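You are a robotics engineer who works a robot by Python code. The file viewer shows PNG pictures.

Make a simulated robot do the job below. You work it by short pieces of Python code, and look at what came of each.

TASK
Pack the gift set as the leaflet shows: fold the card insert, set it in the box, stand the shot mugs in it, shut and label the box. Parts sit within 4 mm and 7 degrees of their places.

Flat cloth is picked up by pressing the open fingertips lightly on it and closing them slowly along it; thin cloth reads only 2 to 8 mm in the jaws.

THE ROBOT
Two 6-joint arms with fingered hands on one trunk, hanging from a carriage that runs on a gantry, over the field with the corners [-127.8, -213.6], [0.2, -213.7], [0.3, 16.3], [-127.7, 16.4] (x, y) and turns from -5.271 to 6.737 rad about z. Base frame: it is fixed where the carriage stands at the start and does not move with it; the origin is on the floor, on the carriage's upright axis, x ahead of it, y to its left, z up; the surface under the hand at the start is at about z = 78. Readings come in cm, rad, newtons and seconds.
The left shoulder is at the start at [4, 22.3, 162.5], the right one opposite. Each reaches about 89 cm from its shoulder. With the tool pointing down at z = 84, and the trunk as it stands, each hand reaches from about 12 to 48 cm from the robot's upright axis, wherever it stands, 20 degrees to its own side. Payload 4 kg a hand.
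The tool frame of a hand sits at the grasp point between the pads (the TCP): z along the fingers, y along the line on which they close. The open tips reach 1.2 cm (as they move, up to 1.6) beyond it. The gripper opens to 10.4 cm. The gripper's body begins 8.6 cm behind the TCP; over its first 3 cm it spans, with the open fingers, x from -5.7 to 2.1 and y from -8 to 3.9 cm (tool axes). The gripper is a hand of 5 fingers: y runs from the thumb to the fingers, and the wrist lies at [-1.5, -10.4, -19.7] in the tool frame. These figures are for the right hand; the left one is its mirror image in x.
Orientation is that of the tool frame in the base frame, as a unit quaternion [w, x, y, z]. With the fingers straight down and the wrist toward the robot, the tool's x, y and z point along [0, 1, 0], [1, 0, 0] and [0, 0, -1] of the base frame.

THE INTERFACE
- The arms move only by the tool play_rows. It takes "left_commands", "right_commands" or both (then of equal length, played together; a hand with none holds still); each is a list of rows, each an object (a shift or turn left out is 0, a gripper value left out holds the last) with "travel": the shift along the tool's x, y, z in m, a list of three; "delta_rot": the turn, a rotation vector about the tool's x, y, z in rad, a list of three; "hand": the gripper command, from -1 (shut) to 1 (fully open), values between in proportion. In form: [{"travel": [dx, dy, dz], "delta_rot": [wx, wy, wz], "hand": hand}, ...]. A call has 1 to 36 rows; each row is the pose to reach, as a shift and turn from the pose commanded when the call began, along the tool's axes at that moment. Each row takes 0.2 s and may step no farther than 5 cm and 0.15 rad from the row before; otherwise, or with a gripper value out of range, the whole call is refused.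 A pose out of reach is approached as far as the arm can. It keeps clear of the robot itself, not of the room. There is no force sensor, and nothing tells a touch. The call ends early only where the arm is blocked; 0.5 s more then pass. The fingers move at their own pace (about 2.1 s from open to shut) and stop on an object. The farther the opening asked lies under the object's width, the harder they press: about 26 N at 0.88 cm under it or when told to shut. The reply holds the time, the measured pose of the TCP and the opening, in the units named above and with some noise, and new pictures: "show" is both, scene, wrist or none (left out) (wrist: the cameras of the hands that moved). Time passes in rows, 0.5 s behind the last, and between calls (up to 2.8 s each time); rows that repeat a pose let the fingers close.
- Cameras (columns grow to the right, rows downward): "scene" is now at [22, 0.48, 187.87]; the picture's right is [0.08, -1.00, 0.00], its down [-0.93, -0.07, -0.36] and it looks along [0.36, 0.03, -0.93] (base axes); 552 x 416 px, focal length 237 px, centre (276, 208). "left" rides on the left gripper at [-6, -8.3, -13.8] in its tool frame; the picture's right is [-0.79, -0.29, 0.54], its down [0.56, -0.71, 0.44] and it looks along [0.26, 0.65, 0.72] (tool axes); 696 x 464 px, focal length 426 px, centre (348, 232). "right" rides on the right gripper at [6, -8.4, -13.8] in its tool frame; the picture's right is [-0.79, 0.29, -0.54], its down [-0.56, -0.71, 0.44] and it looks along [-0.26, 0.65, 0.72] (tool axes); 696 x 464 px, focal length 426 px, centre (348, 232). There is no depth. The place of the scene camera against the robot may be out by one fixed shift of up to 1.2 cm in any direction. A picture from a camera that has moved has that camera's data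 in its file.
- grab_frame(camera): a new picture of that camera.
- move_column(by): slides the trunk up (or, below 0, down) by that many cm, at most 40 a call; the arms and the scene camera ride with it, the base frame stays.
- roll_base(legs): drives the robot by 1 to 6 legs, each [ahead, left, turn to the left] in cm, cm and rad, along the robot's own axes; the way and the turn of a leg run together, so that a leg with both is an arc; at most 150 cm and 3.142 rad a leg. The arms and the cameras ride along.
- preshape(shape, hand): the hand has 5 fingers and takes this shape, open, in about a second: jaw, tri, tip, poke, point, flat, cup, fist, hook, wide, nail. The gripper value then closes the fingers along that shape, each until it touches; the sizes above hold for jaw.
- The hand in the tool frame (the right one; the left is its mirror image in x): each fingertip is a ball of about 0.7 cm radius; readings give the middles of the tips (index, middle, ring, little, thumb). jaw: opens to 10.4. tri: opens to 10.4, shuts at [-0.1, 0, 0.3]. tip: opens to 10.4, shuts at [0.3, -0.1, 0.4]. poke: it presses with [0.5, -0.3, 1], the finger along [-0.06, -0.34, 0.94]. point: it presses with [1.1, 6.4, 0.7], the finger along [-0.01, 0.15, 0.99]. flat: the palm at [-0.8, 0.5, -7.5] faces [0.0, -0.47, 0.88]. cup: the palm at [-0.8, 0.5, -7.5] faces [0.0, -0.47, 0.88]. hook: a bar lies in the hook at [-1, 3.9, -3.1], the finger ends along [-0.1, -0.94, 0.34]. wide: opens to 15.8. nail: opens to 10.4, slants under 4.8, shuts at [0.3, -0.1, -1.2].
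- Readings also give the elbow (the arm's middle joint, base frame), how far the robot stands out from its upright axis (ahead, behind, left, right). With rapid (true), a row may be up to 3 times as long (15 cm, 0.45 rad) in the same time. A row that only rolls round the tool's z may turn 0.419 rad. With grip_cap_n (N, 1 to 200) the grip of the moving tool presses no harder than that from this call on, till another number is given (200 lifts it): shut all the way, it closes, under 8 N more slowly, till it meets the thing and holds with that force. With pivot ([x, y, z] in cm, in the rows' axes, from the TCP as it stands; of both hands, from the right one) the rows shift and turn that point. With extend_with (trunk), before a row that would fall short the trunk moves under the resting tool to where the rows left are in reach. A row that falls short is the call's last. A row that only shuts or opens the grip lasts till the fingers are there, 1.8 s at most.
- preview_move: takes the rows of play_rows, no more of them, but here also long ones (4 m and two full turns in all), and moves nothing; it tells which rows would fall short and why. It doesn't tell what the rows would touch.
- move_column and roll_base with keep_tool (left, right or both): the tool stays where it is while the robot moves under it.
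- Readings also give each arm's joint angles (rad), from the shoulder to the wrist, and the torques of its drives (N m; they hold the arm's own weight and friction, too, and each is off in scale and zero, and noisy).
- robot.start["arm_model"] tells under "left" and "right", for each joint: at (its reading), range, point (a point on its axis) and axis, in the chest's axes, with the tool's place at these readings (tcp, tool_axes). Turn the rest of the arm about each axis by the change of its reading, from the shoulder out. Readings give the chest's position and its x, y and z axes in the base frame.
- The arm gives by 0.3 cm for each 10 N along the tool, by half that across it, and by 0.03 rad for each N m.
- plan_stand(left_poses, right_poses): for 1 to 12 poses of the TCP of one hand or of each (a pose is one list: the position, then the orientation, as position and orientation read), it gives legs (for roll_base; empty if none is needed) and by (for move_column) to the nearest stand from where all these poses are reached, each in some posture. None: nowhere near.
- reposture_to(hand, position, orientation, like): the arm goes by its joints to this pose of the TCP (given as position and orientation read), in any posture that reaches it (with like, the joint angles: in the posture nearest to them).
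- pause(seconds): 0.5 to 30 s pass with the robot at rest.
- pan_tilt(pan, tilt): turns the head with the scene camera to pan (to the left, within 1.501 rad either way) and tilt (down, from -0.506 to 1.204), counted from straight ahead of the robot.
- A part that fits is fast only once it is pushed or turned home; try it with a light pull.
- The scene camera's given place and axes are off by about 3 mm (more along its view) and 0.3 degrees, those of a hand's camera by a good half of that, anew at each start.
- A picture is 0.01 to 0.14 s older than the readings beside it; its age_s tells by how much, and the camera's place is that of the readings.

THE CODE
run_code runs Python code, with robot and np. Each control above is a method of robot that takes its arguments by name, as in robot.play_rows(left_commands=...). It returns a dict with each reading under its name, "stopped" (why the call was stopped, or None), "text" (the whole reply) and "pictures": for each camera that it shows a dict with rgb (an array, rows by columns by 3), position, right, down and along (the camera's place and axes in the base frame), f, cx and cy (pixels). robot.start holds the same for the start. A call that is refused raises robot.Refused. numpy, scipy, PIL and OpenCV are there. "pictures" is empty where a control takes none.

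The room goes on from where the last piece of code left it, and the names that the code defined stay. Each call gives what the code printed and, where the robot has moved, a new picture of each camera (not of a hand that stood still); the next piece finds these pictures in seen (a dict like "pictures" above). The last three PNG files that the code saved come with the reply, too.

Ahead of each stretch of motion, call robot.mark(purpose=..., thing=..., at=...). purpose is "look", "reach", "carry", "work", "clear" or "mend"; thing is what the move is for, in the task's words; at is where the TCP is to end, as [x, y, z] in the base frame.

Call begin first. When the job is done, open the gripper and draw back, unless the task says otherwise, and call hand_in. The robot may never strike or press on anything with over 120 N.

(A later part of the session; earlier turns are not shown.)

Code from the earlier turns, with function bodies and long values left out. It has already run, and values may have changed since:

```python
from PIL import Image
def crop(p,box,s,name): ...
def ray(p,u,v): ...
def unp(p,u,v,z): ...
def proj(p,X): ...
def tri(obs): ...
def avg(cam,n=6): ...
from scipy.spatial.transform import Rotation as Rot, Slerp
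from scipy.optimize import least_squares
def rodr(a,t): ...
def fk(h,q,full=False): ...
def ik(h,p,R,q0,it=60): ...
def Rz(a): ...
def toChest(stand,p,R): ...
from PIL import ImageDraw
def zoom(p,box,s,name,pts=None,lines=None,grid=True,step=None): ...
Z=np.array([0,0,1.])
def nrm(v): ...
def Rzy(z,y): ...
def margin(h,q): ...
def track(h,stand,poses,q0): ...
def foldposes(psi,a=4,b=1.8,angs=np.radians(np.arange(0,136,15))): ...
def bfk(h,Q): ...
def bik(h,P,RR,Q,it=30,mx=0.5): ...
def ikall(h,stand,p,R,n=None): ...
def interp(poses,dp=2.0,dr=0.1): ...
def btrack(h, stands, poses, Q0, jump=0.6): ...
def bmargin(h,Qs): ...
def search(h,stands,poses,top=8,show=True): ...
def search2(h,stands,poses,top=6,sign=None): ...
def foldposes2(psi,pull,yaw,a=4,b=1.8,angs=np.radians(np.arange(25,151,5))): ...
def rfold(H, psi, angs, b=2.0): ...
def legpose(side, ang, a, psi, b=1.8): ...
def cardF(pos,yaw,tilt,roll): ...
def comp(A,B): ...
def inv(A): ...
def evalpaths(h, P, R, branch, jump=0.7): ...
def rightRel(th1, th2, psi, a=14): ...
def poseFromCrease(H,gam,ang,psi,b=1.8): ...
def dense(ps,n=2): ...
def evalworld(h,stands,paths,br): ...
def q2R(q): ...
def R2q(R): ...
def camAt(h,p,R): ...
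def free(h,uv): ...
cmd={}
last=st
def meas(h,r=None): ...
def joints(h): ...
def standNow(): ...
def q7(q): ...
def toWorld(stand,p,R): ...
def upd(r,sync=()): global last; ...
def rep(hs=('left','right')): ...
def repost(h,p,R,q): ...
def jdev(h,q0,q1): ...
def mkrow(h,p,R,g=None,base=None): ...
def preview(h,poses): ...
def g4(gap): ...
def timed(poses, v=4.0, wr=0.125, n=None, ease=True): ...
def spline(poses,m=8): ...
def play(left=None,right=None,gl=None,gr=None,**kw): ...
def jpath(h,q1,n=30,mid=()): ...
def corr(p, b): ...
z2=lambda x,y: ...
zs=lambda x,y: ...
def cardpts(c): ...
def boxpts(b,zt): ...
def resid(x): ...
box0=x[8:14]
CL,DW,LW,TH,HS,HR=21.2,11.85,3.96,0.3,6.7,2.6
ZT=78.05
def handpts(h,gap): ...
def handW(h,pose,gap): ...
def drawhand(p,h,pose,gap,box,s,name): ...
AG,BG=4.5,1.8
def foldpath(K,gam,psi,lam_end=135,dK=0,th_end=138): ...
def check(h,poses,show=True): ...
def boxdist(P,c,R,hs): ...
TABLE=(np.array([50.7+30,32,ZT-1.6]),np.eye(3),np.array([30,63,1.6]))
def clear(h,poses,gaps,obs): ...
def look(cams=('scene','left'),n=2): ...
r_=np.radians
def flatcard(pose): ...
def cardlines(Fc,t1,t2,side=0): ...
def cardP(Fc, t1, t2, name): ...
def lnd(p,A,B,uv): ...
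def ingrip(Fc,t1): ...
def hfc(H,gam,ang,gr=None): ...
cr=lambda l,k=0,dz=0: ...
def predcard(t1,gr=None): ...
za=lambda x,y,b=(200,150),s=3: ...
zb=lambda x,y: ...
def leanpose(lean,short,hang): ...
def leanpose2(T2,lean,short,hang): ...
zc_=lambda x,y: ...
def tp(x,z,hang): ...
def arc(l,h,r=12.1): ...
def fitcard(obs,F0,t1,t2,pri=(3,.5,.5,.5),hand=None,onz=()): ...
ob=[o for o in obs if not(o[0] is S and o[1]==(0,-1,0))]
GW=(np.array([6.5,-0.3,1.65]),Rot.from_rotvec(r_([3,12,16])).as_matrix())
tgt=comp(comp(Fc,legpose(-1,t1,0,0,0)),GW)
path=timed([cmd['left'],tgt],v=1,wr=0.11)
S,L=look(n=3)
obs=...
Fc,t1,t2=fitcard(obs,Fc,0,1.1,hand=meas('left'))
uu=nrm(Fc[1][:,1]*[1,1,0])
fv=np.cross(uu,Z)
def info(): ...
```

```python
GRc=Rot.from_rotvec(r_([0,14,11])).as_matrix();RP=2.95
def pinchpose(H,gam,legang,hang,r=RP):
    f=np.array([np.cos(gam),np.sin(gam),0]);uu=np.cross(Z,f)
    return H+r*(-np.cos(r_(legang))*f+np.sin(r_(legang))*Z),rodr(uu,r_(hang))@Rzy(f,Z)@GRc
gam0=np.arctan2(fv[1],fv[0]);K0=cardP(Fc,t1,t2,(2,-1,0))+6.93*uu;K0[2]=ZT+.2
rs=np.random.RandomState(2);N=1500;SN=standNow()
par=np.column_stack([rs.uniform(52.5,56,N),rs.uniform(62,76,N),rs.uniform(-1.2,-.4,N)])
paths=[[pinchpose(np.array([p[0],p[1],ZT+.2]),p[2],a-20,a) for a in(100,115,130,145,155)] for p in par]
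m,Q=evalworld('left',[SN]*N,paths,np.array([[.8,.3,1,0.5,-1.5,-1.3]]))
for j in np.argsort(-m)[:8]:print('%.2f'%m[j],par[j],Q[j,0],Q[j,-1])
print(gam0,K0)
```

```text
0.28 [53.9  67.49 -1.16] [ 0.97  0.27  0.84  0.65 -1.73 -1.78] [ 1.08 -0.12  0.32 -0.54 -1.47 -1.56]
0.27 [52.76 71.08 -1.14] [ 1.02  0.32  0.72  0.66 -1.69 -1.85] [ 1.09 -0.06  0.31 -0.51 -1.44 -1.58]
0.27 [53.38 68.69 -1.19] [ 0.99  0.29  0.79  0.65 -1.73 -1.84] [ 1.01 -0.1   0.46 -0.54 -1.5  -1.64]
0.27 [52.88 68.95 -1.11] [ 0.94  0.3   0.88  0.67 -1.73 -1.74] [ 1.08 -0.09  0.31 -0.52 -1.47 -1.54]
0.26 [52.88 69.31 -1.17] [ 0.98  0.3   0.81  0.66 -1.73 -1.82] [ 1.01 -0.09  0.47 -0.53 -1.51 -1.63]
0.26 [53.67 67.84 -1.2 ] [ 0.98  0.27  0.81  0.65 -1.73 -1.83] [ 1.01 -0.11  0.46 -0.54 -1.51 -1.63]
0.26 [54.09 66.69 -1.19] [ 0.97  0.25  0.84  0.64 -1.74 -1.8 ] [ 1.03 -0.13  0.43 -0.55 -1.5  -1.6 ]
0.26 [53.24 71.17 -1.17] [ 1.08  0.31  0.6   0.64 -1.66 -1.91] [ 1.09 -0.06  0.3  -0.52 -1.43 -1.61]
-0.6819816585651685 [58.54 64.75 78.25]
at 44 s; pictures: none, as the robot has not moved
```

```python
be=np.array([np.cos(box0[2]),np.sin(box0[2]),0]);bk=np.cross(Z,be);bo=np.r_[box0[:2],ZT]
LID=(bo+7.5*bk+19*Z,np.column_stack([be,bk,Z]),np.array([18.5,1.2,11]));BOX=(bo+4.1*Z,np.column_stack([be,bk,Z]),np.array([12.35,6.95,4.1]))
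GAM=-1.15;fv=np.array([np.cos(GAM),np.sin(GAM),0]);uu=np.cross(Z,fv);H1=np.array([53.3,69,ZT+.15]);K1=H1+DW*fv
def st_(l,th,al,K=K1,gam=GAM,dz=0):
    f=np.array([np.cos(gam),np.sin(gam),0]);return pinchpose(K+DW*(-np.cos(r_(l))*f+np.sin(r_(l))*Z)+dz*Z,gam,l+th,al)
wp=[cmd['left'],st_(62,0,68,(K0+K1)/2,(gam0+GAM)/2,1.0),st_(56,0,62,dz=0.6),st_(45,10,75),st_(28,32,92)]
path=timed(spline(wp),v=1.5,wr=0.1)
rest=timed([wp[-1],st_(10,65,105),st_(0,90,120),st_(0,130,152)])
check('left',path+rest);print(clear('left',path+rest,0.3,[LID,BOX]).min(),clear('left',path+rest,0.3,[TABLE]))
if check('left',path):
    robot.mark(purpose='work',thing='card insert',at=path[-1][0].tolist())
    ok=play(left=path);cmd['left']=path[-1];rep(['left']);print(last['left_fingertips'],last['left_joint torques'])
S,L=look(n=2)
zoom(L,(200,100,696,464),3,'a.png');zoom(S,(215,140,305,230),12,'b.png',step=5)
```

```text
left rows 23 fail -1 margin 0.20 maxstep 0.21 qend [ 1.04 -0.08  0.44 -0.47 -1.51 -1.62]
1.7264328056479465 [12.77 12.91 12.96 12.94 12.72 12.24 11.29 10.48  9.8   9.09  8.12  7.31  6.97  6.29  4.78  3.24  2.25  1.48  1.29  1.12  0.77  0.38  0.2 ]
left rows 13 fail -1 margin 0.20 maxstep 0.21 qend [ 1.01  0.35  0.88  0.84 -1.81 -1.73]
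t 47.5 stand [ -0.09  16.24   0.26 116.96]
left [53.39 69.   86.26] z [ 0.22  0.1  -0.97] y [ 0.23 -0.97 -0.05] gap 0.16 q [ 1.01  0.35  0.87  0.85 -1.81 -1.73] err [ 0.13 -0.08 -0.06] [-0.01, -0.002, -0.001]
[[-0.62, 0.72, 0.37], [1.0, 0.38, 0.19], [2.58, -0.11, -0.17], [4.4, 0.21, -1.25], [-0.06, -0.8, 0.16]] [18.92, 4.06, 0.29, 6.56, -0.67, 0.03, -0.06]
at 48 s; pictures: scene, left, a.png, b.png
```

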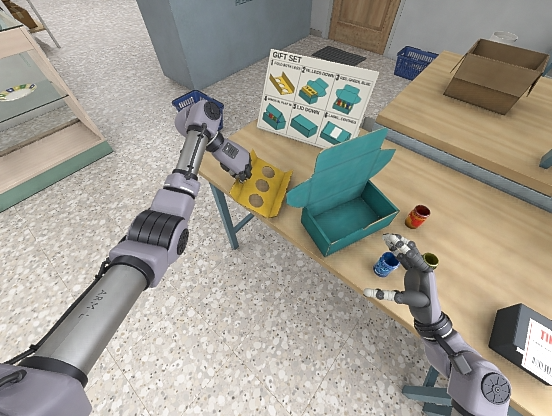

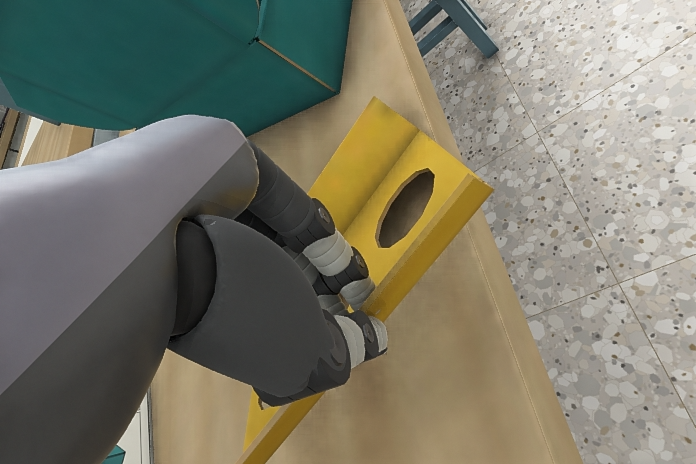

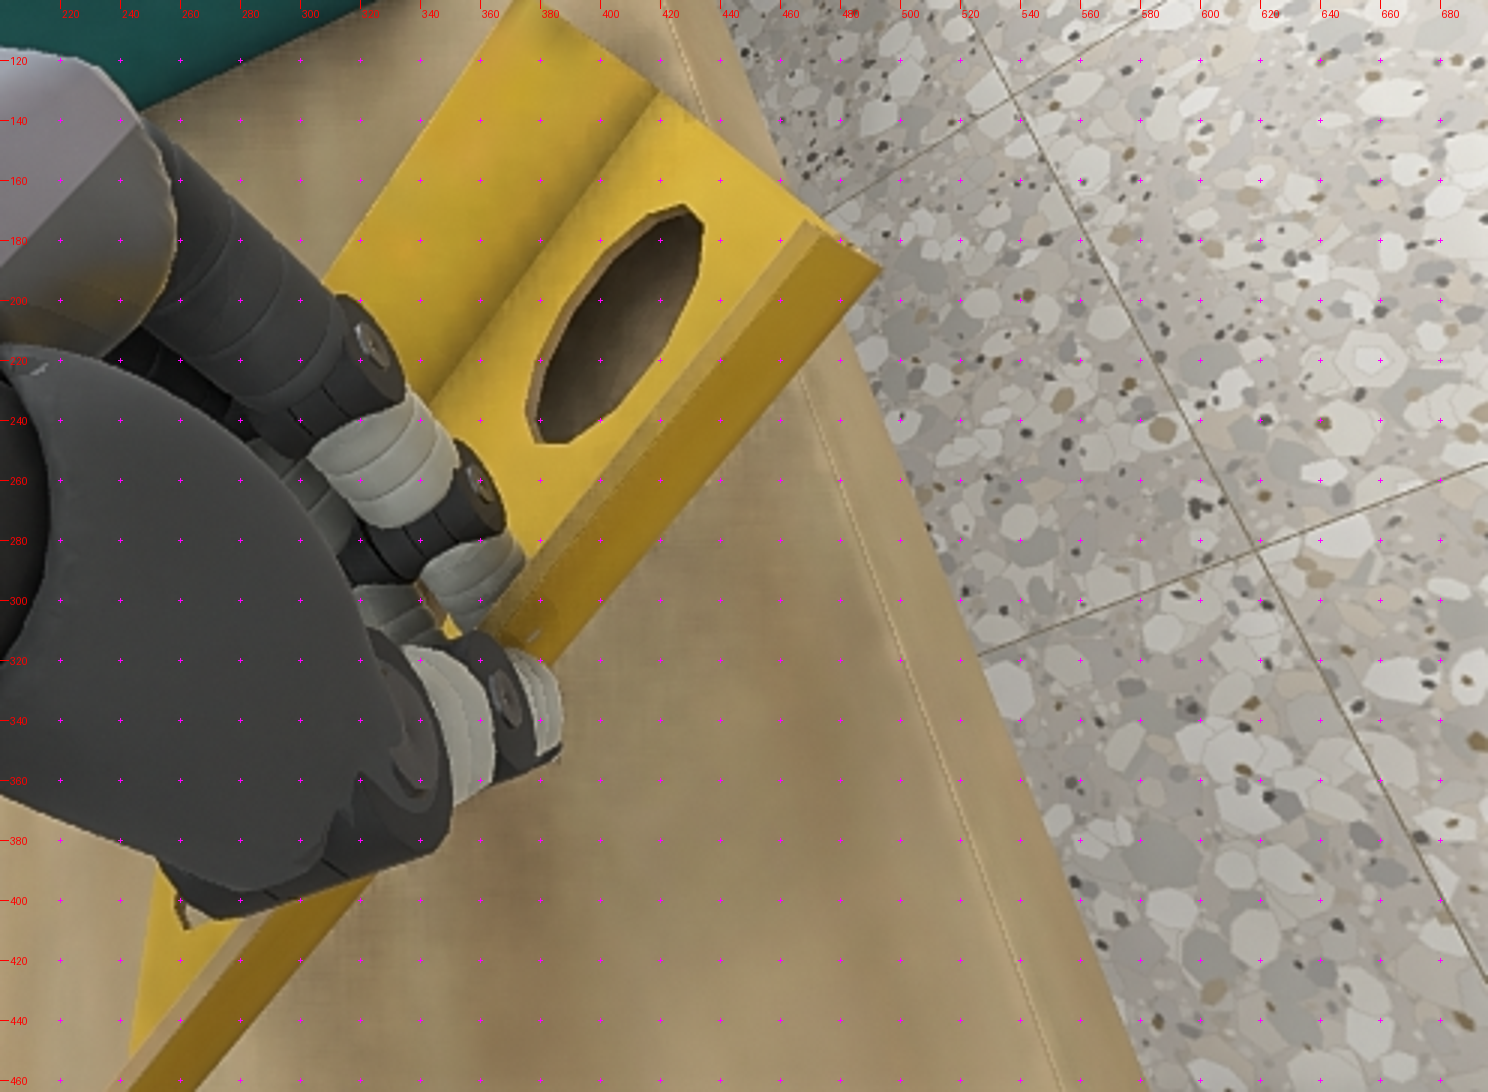

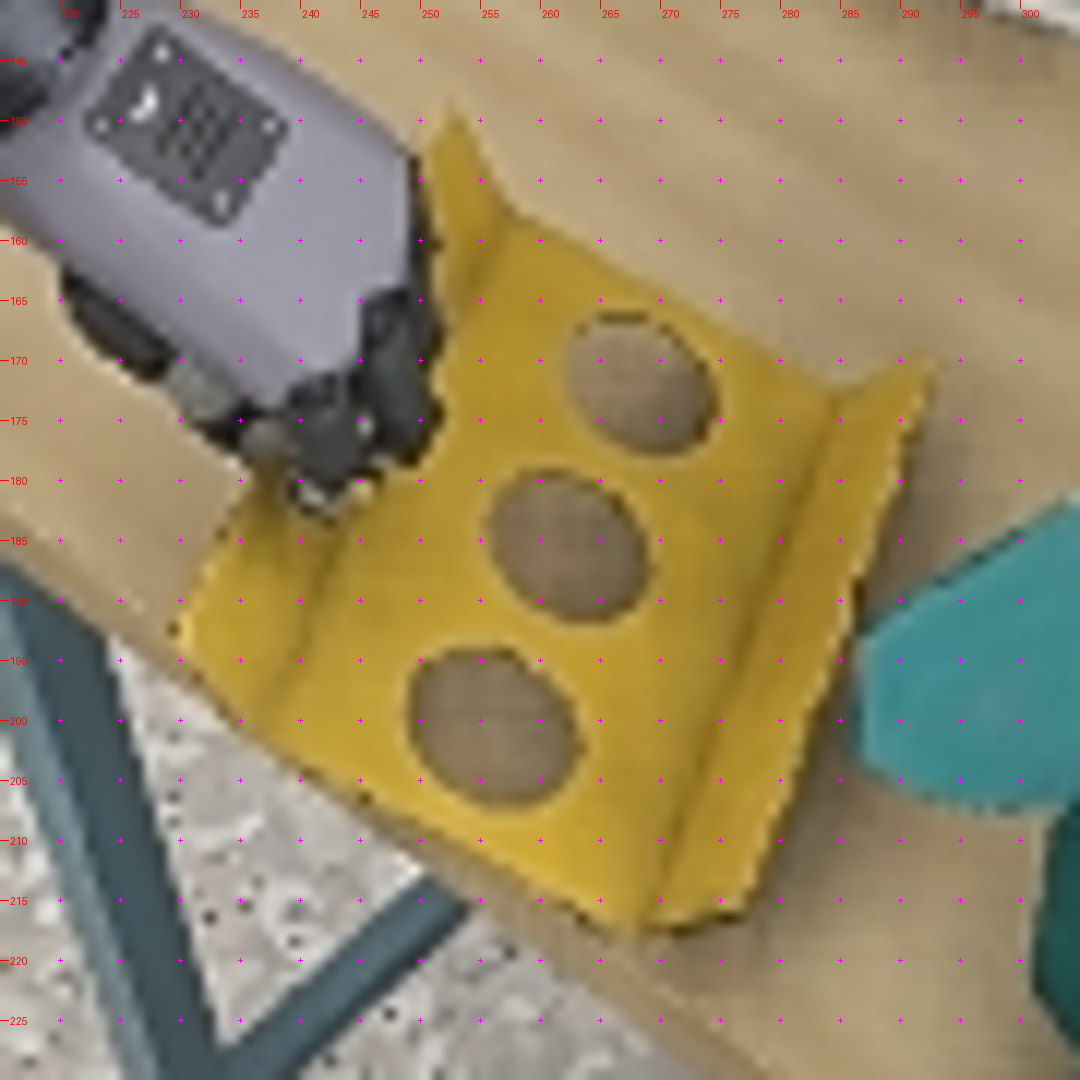

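```python
obs=[(L,(0,-1,-1),zc_(826,231)),(L,(0,-1,1),zc_(808,219)),(L,(1,-1,-1),zc_(883,268)),(L,(2,-1,1),zc_(657,93)),(L,(3,-1,1),(375,96)),(L,(3,-1,1),(3,1,1),zc_(325,275)),(L,(0,-1,-1),(0,1,-1),zc_(130,1088)),(L,(1,-1,-1),(1,1,-1),zc_(197,1088)),
 (S,(3,-1,0),(277.3,216.3)),(S,(2,-1,0),(268.5,217.5)),(S,(3,1,0),(293,170)),(S,(2,1,1),(284.5,172.7)),(S,(0,-1,0),(229.3,193.5)),(S,(0,1,0),(252.7,149)),(S,(1,1,1),(257.5,157)),
 (S,('h',-1,0),(256,200.7)),(S,('h',0,0),(262.3,185.5)),(S,('h',1,0),(268.4,171.8))]
obs+=[(L,'ring',('h',-1,1),zc_(*uv)) for uv in((684,203),(704,225),(700,275),(668,345),(620,408),(570,443),(537,442),(525,410),(535,355),(565,293),(610,240),(650,213))]
F0=comp(comp(st_(28,32,60),inv((np.array([6.9,0,1.0]),GRc))),inv(legpose(-1,r_(32),0,0,0)))
Fc,t1,t2=fitcard(obs,F0,0.55,1.1,hand=meas('left'));G5=ingrip(Fc,t1);info()
```

```text
res [ 0.7  0.4 -0.2 -0.8  1.6  0.8  0.4 -0.8 -1.1 -0.2 -0.2 -0.3  0.4  0.1  0.2 -0.6  1.1  0.4  0.3  0.4 -0.   0.2 -0.1 -0.4 -0.1 -0.1  0.5  0.2  0.2  0.1  1.
 -0.6  1.4  0.5  0.6  1.   1.1  1.1  0.1 -0.9 -1.5 -0.2  1.8  1.2 -0.1  0.2] angles [41.87 62.61] +- [1.04 2.65]
tcp in leg frame (along, normal, from edge) [7.13 0.14 0.94] rotvec deg [23.83 10.98 13.9 ]
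tips [53.04 52.51 80.67] [72.37 61.23 80.8 ] knee [51.76 55.39 78.28] [71.08 64.11 78.41] c1 [47.33 65.13 83.38] [66.65 73.85 83.5 ] u [0.91 0.41 0.01] lean 25.486359098760353
at 48 s; pictures: none, as the robot has not moved
```

```python
K1=cardP(Fc,t1,t2,(2,-1,0))+7.1*nrm(Fc[1][:,1]*[1,1,0]);K1[2]=ZT+.17;RP=3.0
def st_(l,th,al,dz=0): return pinchpose(K1+DW*(-np.cos(r_(l))*fv+np.sin(r_(l))*Z)+dz*Z,GAM,l+th,al,RP)
wp=[cmd['left'],st_(12,65,102),st_(1,92,118),st_(0,115,136,-0.2),st_(0,132,142,-0.35),st_(0,145,142,-0.35)]
path=timed(spline(wp),v=1.0,wr=0.075)
print(clear('left',path,0.3,[LID,BOX]).min(),clear('left',path,0.3,[TABLE]))
if check('left',path):
    robot.mark(purpose='work',thing='card insert',at=path[-1][0].tolist())
    ok=play(left=path);cmd['left']=path[-1];rep(['left']);print(last['left_fingertips'],last['left_joint torques'])
S,L=look(n=2)
zoom(L,(200,100,696,464),3,'a.png');zoom(S,(215,140,305,230),12,'b.png',step=5)
```

```text
3.821517067145704 [ 6.61  5.8   4.8   3.91  3.16  2.52  2.02  1.7   1.51  1.37  1.22  1.03  0.65  0.05 -0.21]
left rows 15 fail -1 margin 0.20 maxstep 0.10 qend [ 1.01 -0.04  0.57 -0.28 -1.55 -1.68]
t 50.8 stand [ -0.16  16.24   0.26 117.08]
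left [54.52 67.06 80.03] z [-0.09  0.79 -0.61] y [ 0.06 -0.6  -0.79] gap 0.09 q [ 1.01 -0.04  0.57 -0.29 -1.55 -1.69] err [0.13 0.17 0.44] [0.01, 0.001, -0.003]
[[-0.59, 0.52, 0.33], [0.95, 0.32, 0.26], [2.55, 0.01, -0.25], [4.4, 0.21, -1.25], [-0.01, -0.79, 0.19]] [14.59, -2.74, 0.32, 4.57, 0.82, 0.69, -0.11]
at 51 s; pictures: scene, left, a.png, b.png
```

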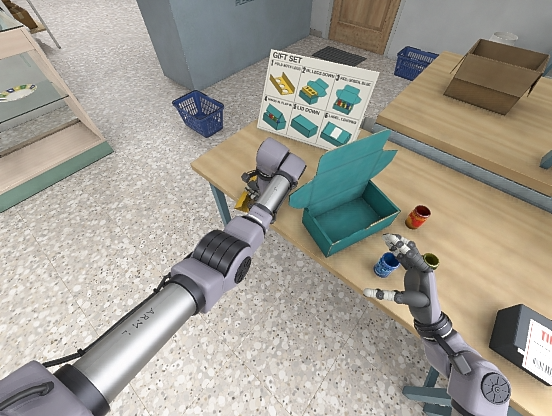

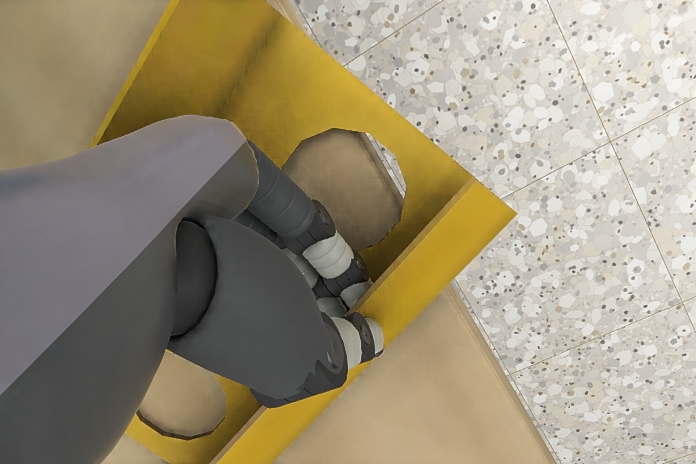

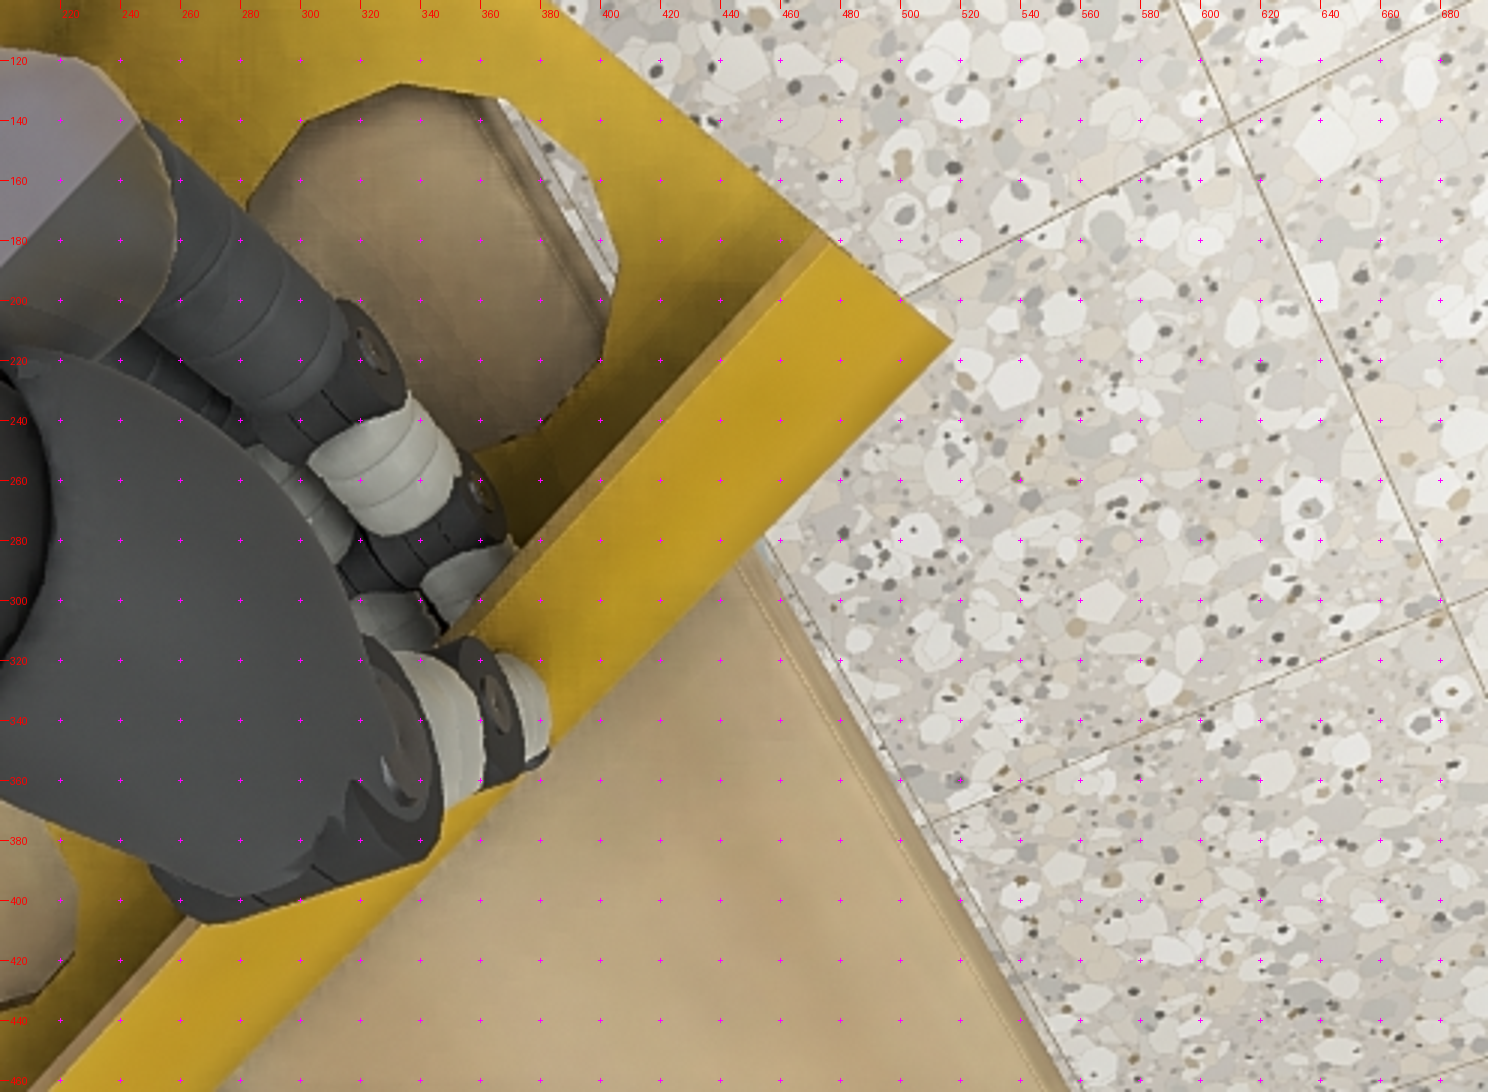

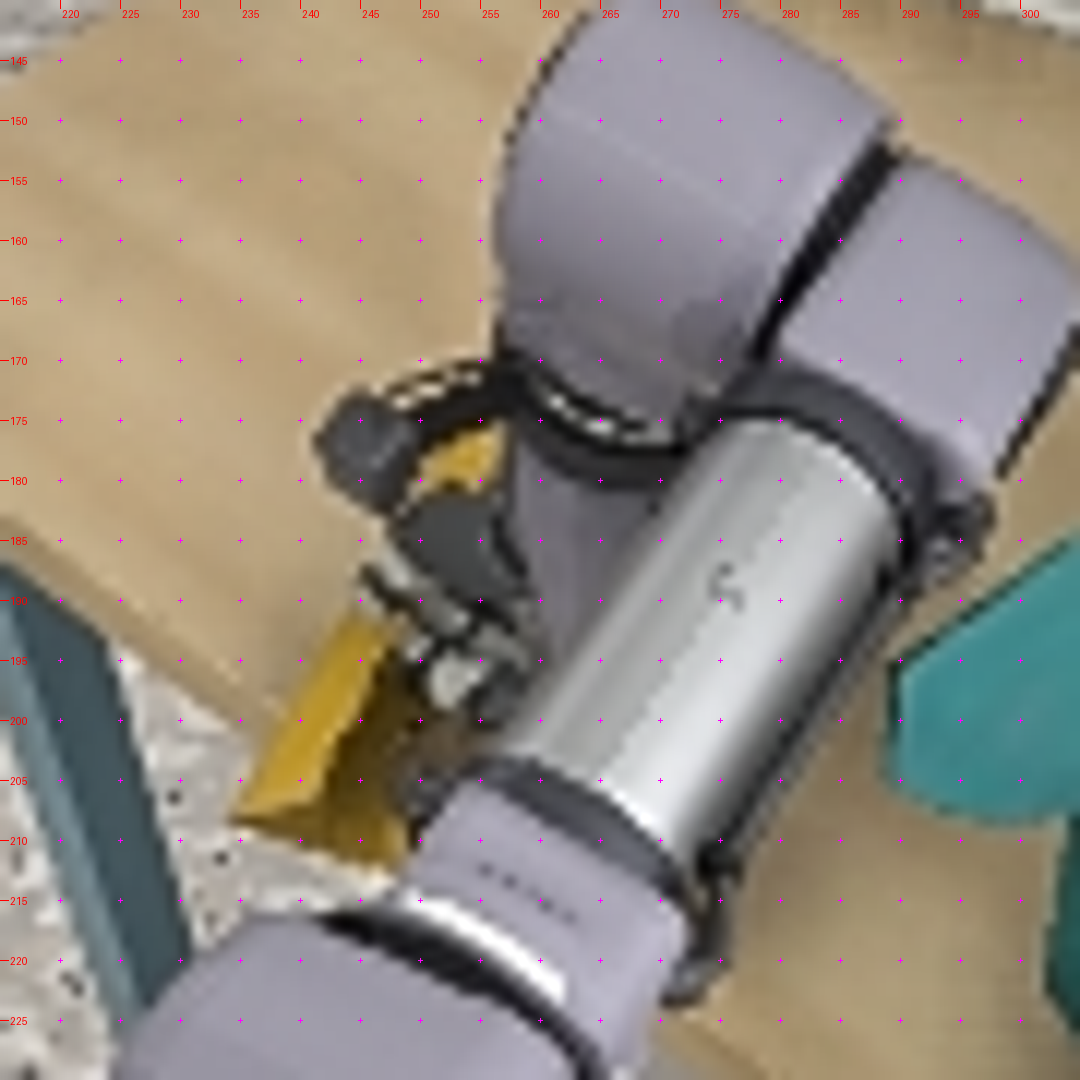

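```python
obs=[(L,(0,-1,-1),zc_(830,241)),(L,(0,-1,1),zc_(817,229)),(L,(1,-1,-1),zc_(953,341)),(L,(1,-1,1),(2,-1,1),zc_(550,2)),(L,(0,-1,-1),(0,1,-1),zc_(50,1088)),(L,(1,-1,-1),(1,1,-1),zc_(218,1088)),(L,(2,-1,1),(281,13)),(L,(3,-1,1),(3,1,1),(99,145)),
 (S,(1,-1,-1),(233.7,208.2))]
obs+=[(L,'ring',('h',-1,1),zc_(*uv)) for uv in((402,83),(503,98),(585,165),(619,260),(601,358),(540,428),(305,121))]
obs+=[(L,'ring',('h',1,1),zc_(*uv)) for uv in((77,883),(75,955),(35,1003))]
F0=(K1-DW/2*fv+3.5*uu,np.column_stack([fv,uu,Z]))
Fc,t1,t2=fitcard(obs,F0,2.3,1.1,hand=meas('left'));G6=ingrip(Fc,t1);info()
Sbump=S
def armpts(h,q,stand):
    p,R,pts,axs=fk(h,q,True);L=[]
    sh,el,fr,wr=pts[1],pts[2],pts[3],pts[4]
    wc=wr-axs[4]*((wr-fr)@axs[4])
    for t in np.linspace(0,1,6):L.append(np.r_[sh+(el-sh)*t,5.0]);L.append(np.r_[fr+(wc-fr)*t,3.6])
    L+=[np.r_[el,6.2],np.r_[(el+fr)/2,5],np.r_[wc,4.6],np.r_[wc+(wc-wr)*0.25,4.3],np.r_[wr,5.0],np.r_[(wc+wr)/2,4.8]]
    L=np.array(L);L[:,:3]=L[:,:3]@Rz(stand[2]).T+[stand[0],stand[1],stand[3]];return L[:,:3],L[:,3]
def drawarm(p,h,box,s,name):
    drawhand(p,h,meas(h),last[h+'_finger_gap'],box,s,name);im=Image.open(name);d=ImageDraw.Draw(im);P,r=armpts(h,joints(h),standNow())
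    for X,rr in zip(P,r):
        dist=(X-p['position'])@p['along']
        if dist>8:
            x,y=(proj(p,X)-box[:2])*s;q=rr*p['f']/dist*s;d.ellipse([x-q,y-q,x+q,y+q],outline=(0,0,255))
    im.save(name)
drawarm(S,'left',(150,110,420,330),5,'a.png')
P,r=armpts('left',joints('left'),standNow());print(np.round(boxdist(P,*LID)-r,1))
```

```text
res [ 0.6  0.1 -0.6 -0.7  0.2  0.1 -0.4  0.1 -0.4 -0.2  0.3 -0.   0.1  2.1  0.5  0.6  0.5  0.2 -0.  -0.3  0.3 -0.   0.2  0.4  0.9] angles [139.07  66.65] +- [1.68 1.22]
tcp in leg frame (along, normal, from edge) [7.07 0.11 0.84] rotvec deg [ 5.26 10.48  9.26]
tips [51.63 54.36 82.02] [71.54 61.66 82.13] knee [51.15 55.73 78.34] [71.05 63.03 78.45] c1 [47.08 66.85 77.96] [66.98 74.15 78.07] u [0.94 0.34 0.01] lean -1.833147049901343
[50.2 10.3 43.6  6.2 37.2  2.2 31.  -1.3 24.8 -2.2 18.7  0.2 17.5 13.8 -0.8 -1.7  3.7  1.5]
at 51 s; pictures: a.png
```

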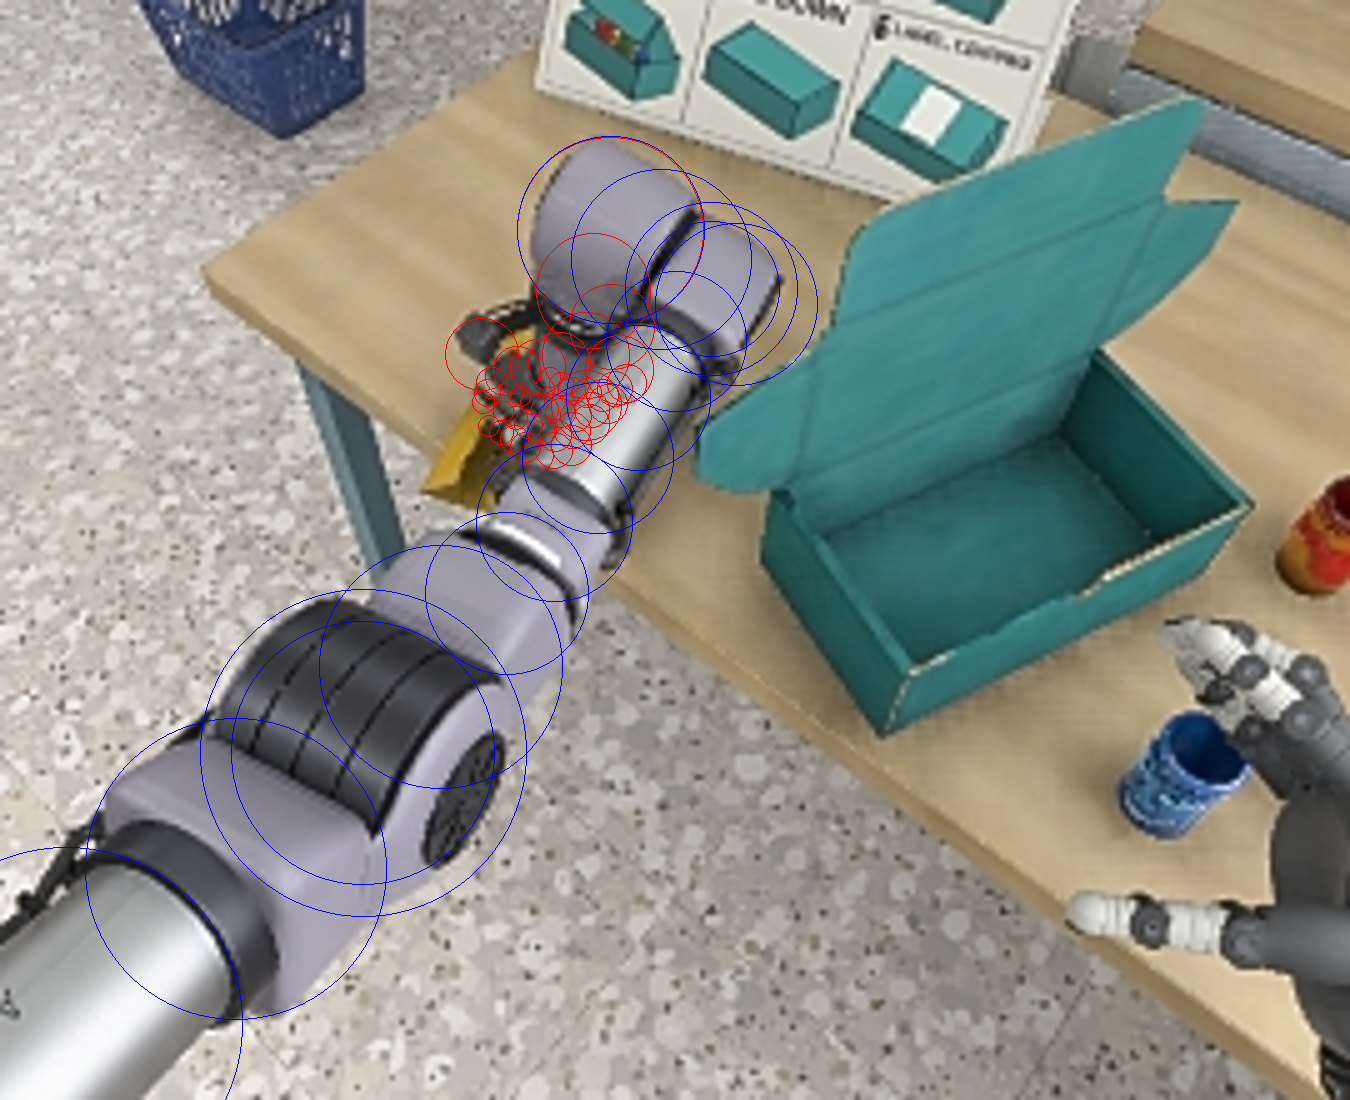

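```python
wp=[cmd['left'],st_(0,115,118,0.1),st_(0,88,92,0.8),st_(0,72,74,4.0)]
path=timed(spline(wp),v=1.5,wr=0.12)
if check('left',path):
    robot.mark(purpose='carry',thing='card insert',at=path[-1][0].tolist())
    ok=play(left=path);rep(['left']);print(last['left_fingertips'],last['left_joint torques'])
S,L=look(n=3)
zoom(L,(200,50,696,464),3,'a.png');zoom(S,(215,140,305,230),12,'b.png',step=5)
```

```text
left rows 12 fail 10 margin 0.17 maxstep 0.28 qend [ 1.28  0.43  0.21  1.04 -1.67 -2.08]
at 51 s; pictures: a.png, b.png
```

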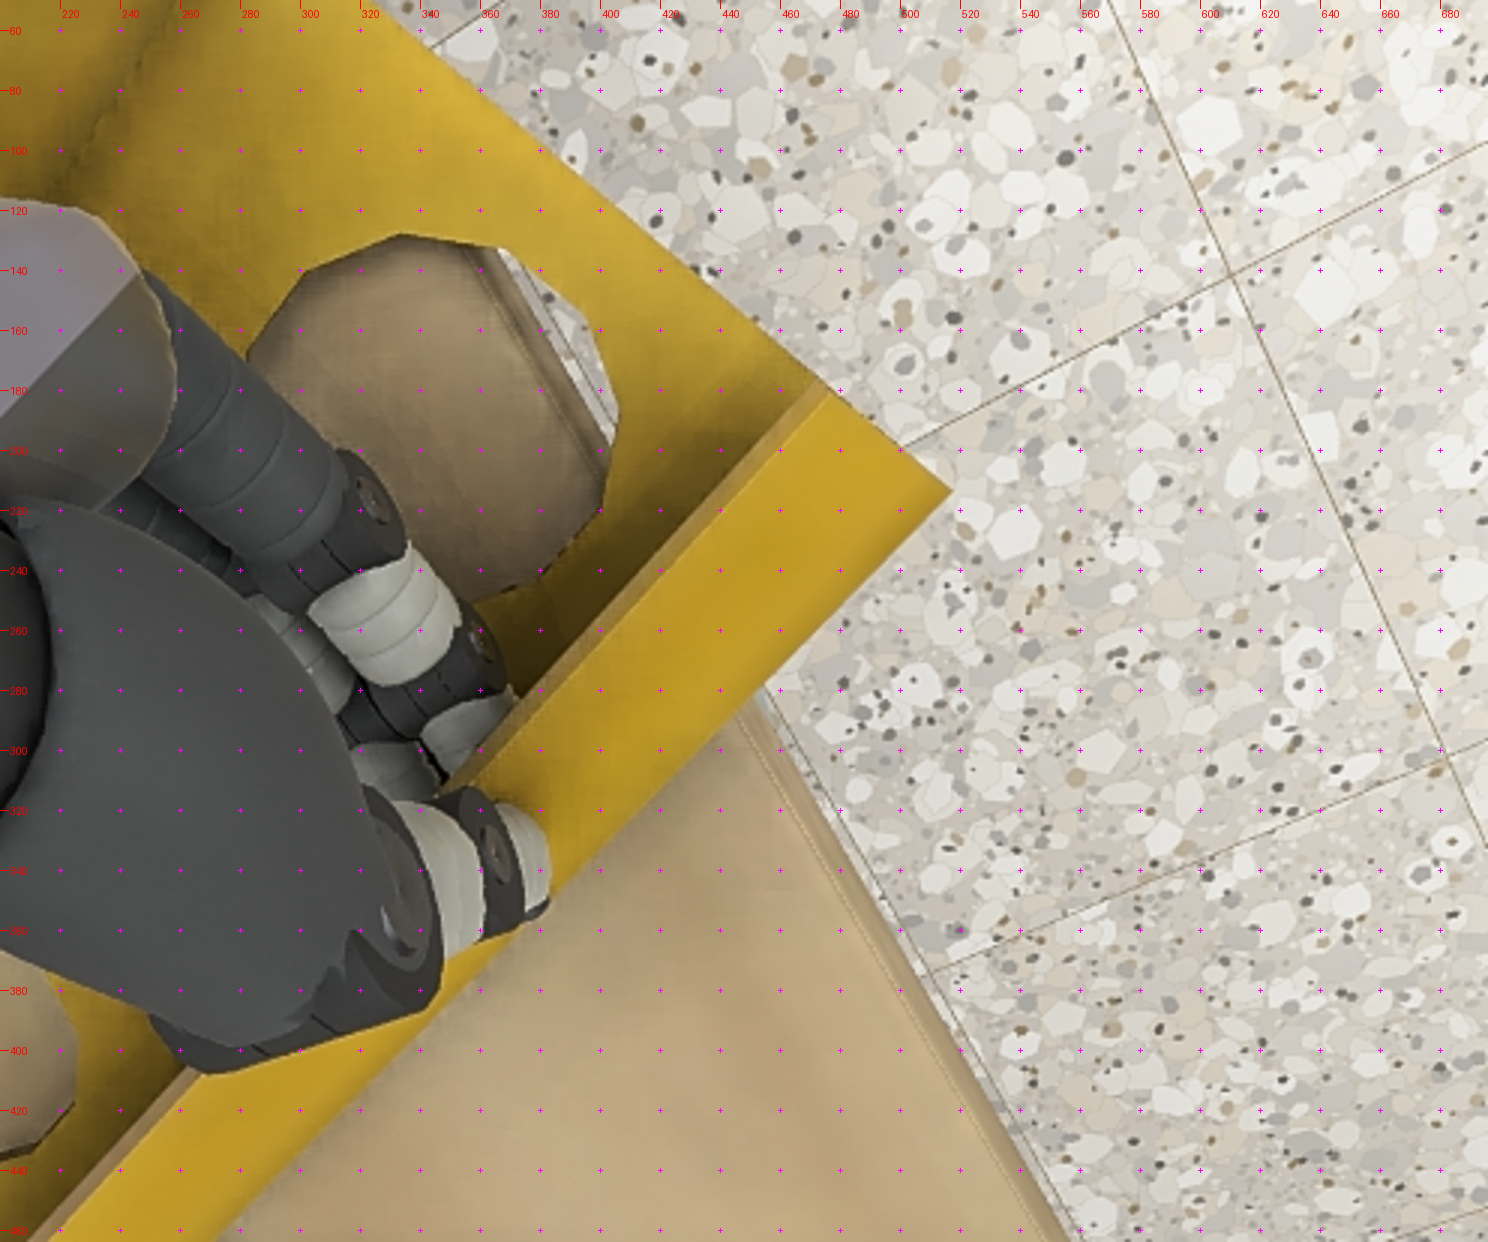

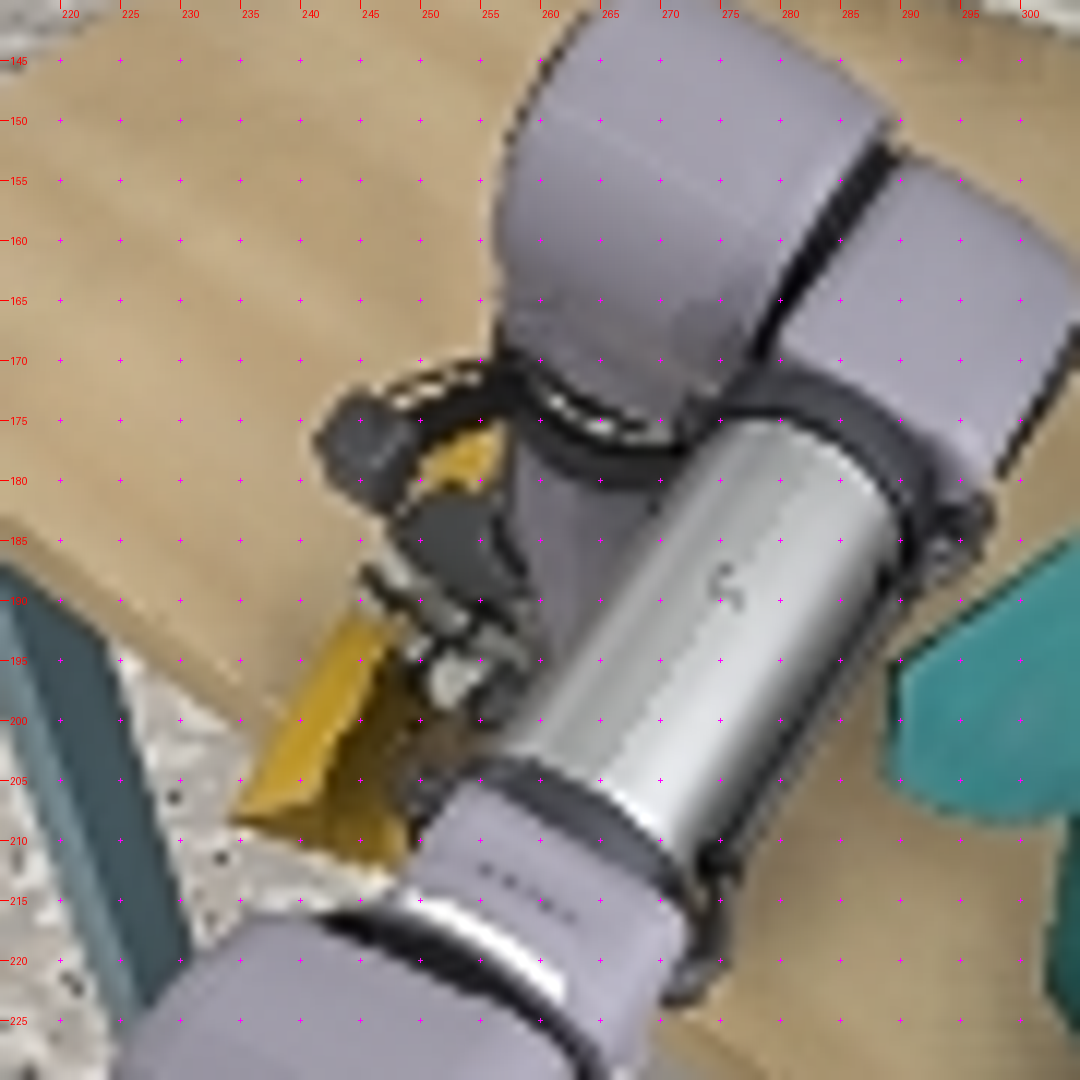

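```python
H1=K1-DW*fv
wp=[cmd['left'],st_(0,115,118,0.1),pinchpose(H1+[0,0,1.0],-1.05,88,94,RP),pinchpose(H1+[-0.5,-0.5,4.0],-0.85,74,77,RP)]
path=timed(spline(wp),v=1.5,wr=0.12)
if check('left',path):
    robot.mark(purpose='carry',thing='card insert',at=path[-1][0].tolist())
    ok=play(left=path);rep(['left']);print(last['left_fingertips'],last['left_joint torques'])
    S,L=look(n=3)
    zoom(L,(200,50,696,464),3,'a.png');zoom(S,(215,140,305,230),12,'b.png',step=5)
```

```text
left rows 12 fail -1 margin 0.29 maxstep 0.15 qend [ 0.75  0.5   1.17  1.2  -1.56 -1.41]
t 53.7 stand [ -0.12  16.19   0.26 116.96]
left [52.21 69.18 85.09] z [ 0.34 -0.02 -0.94] y [ 0.49 -0.85  0.2 ] gap 0.05 q [ 0.75  0.5   1.18  1.2  -1.56 -1.41] err [-0.13 -0.07 -0.01] [0.001, -0.001, -0.002]
[[-0.58, 0.65, 0.45], [0.98, 0.38, 0.29], [2.55, 0.01, -0.25], [4.4, 0.21, -1.25], [0.01, -0.67, 0.11]] [18.11, 6.19, 0.28, 6.97, 0.29, 0.38, -0.05]
at 54 s; pictures: scene, left, a.png, b.png
```

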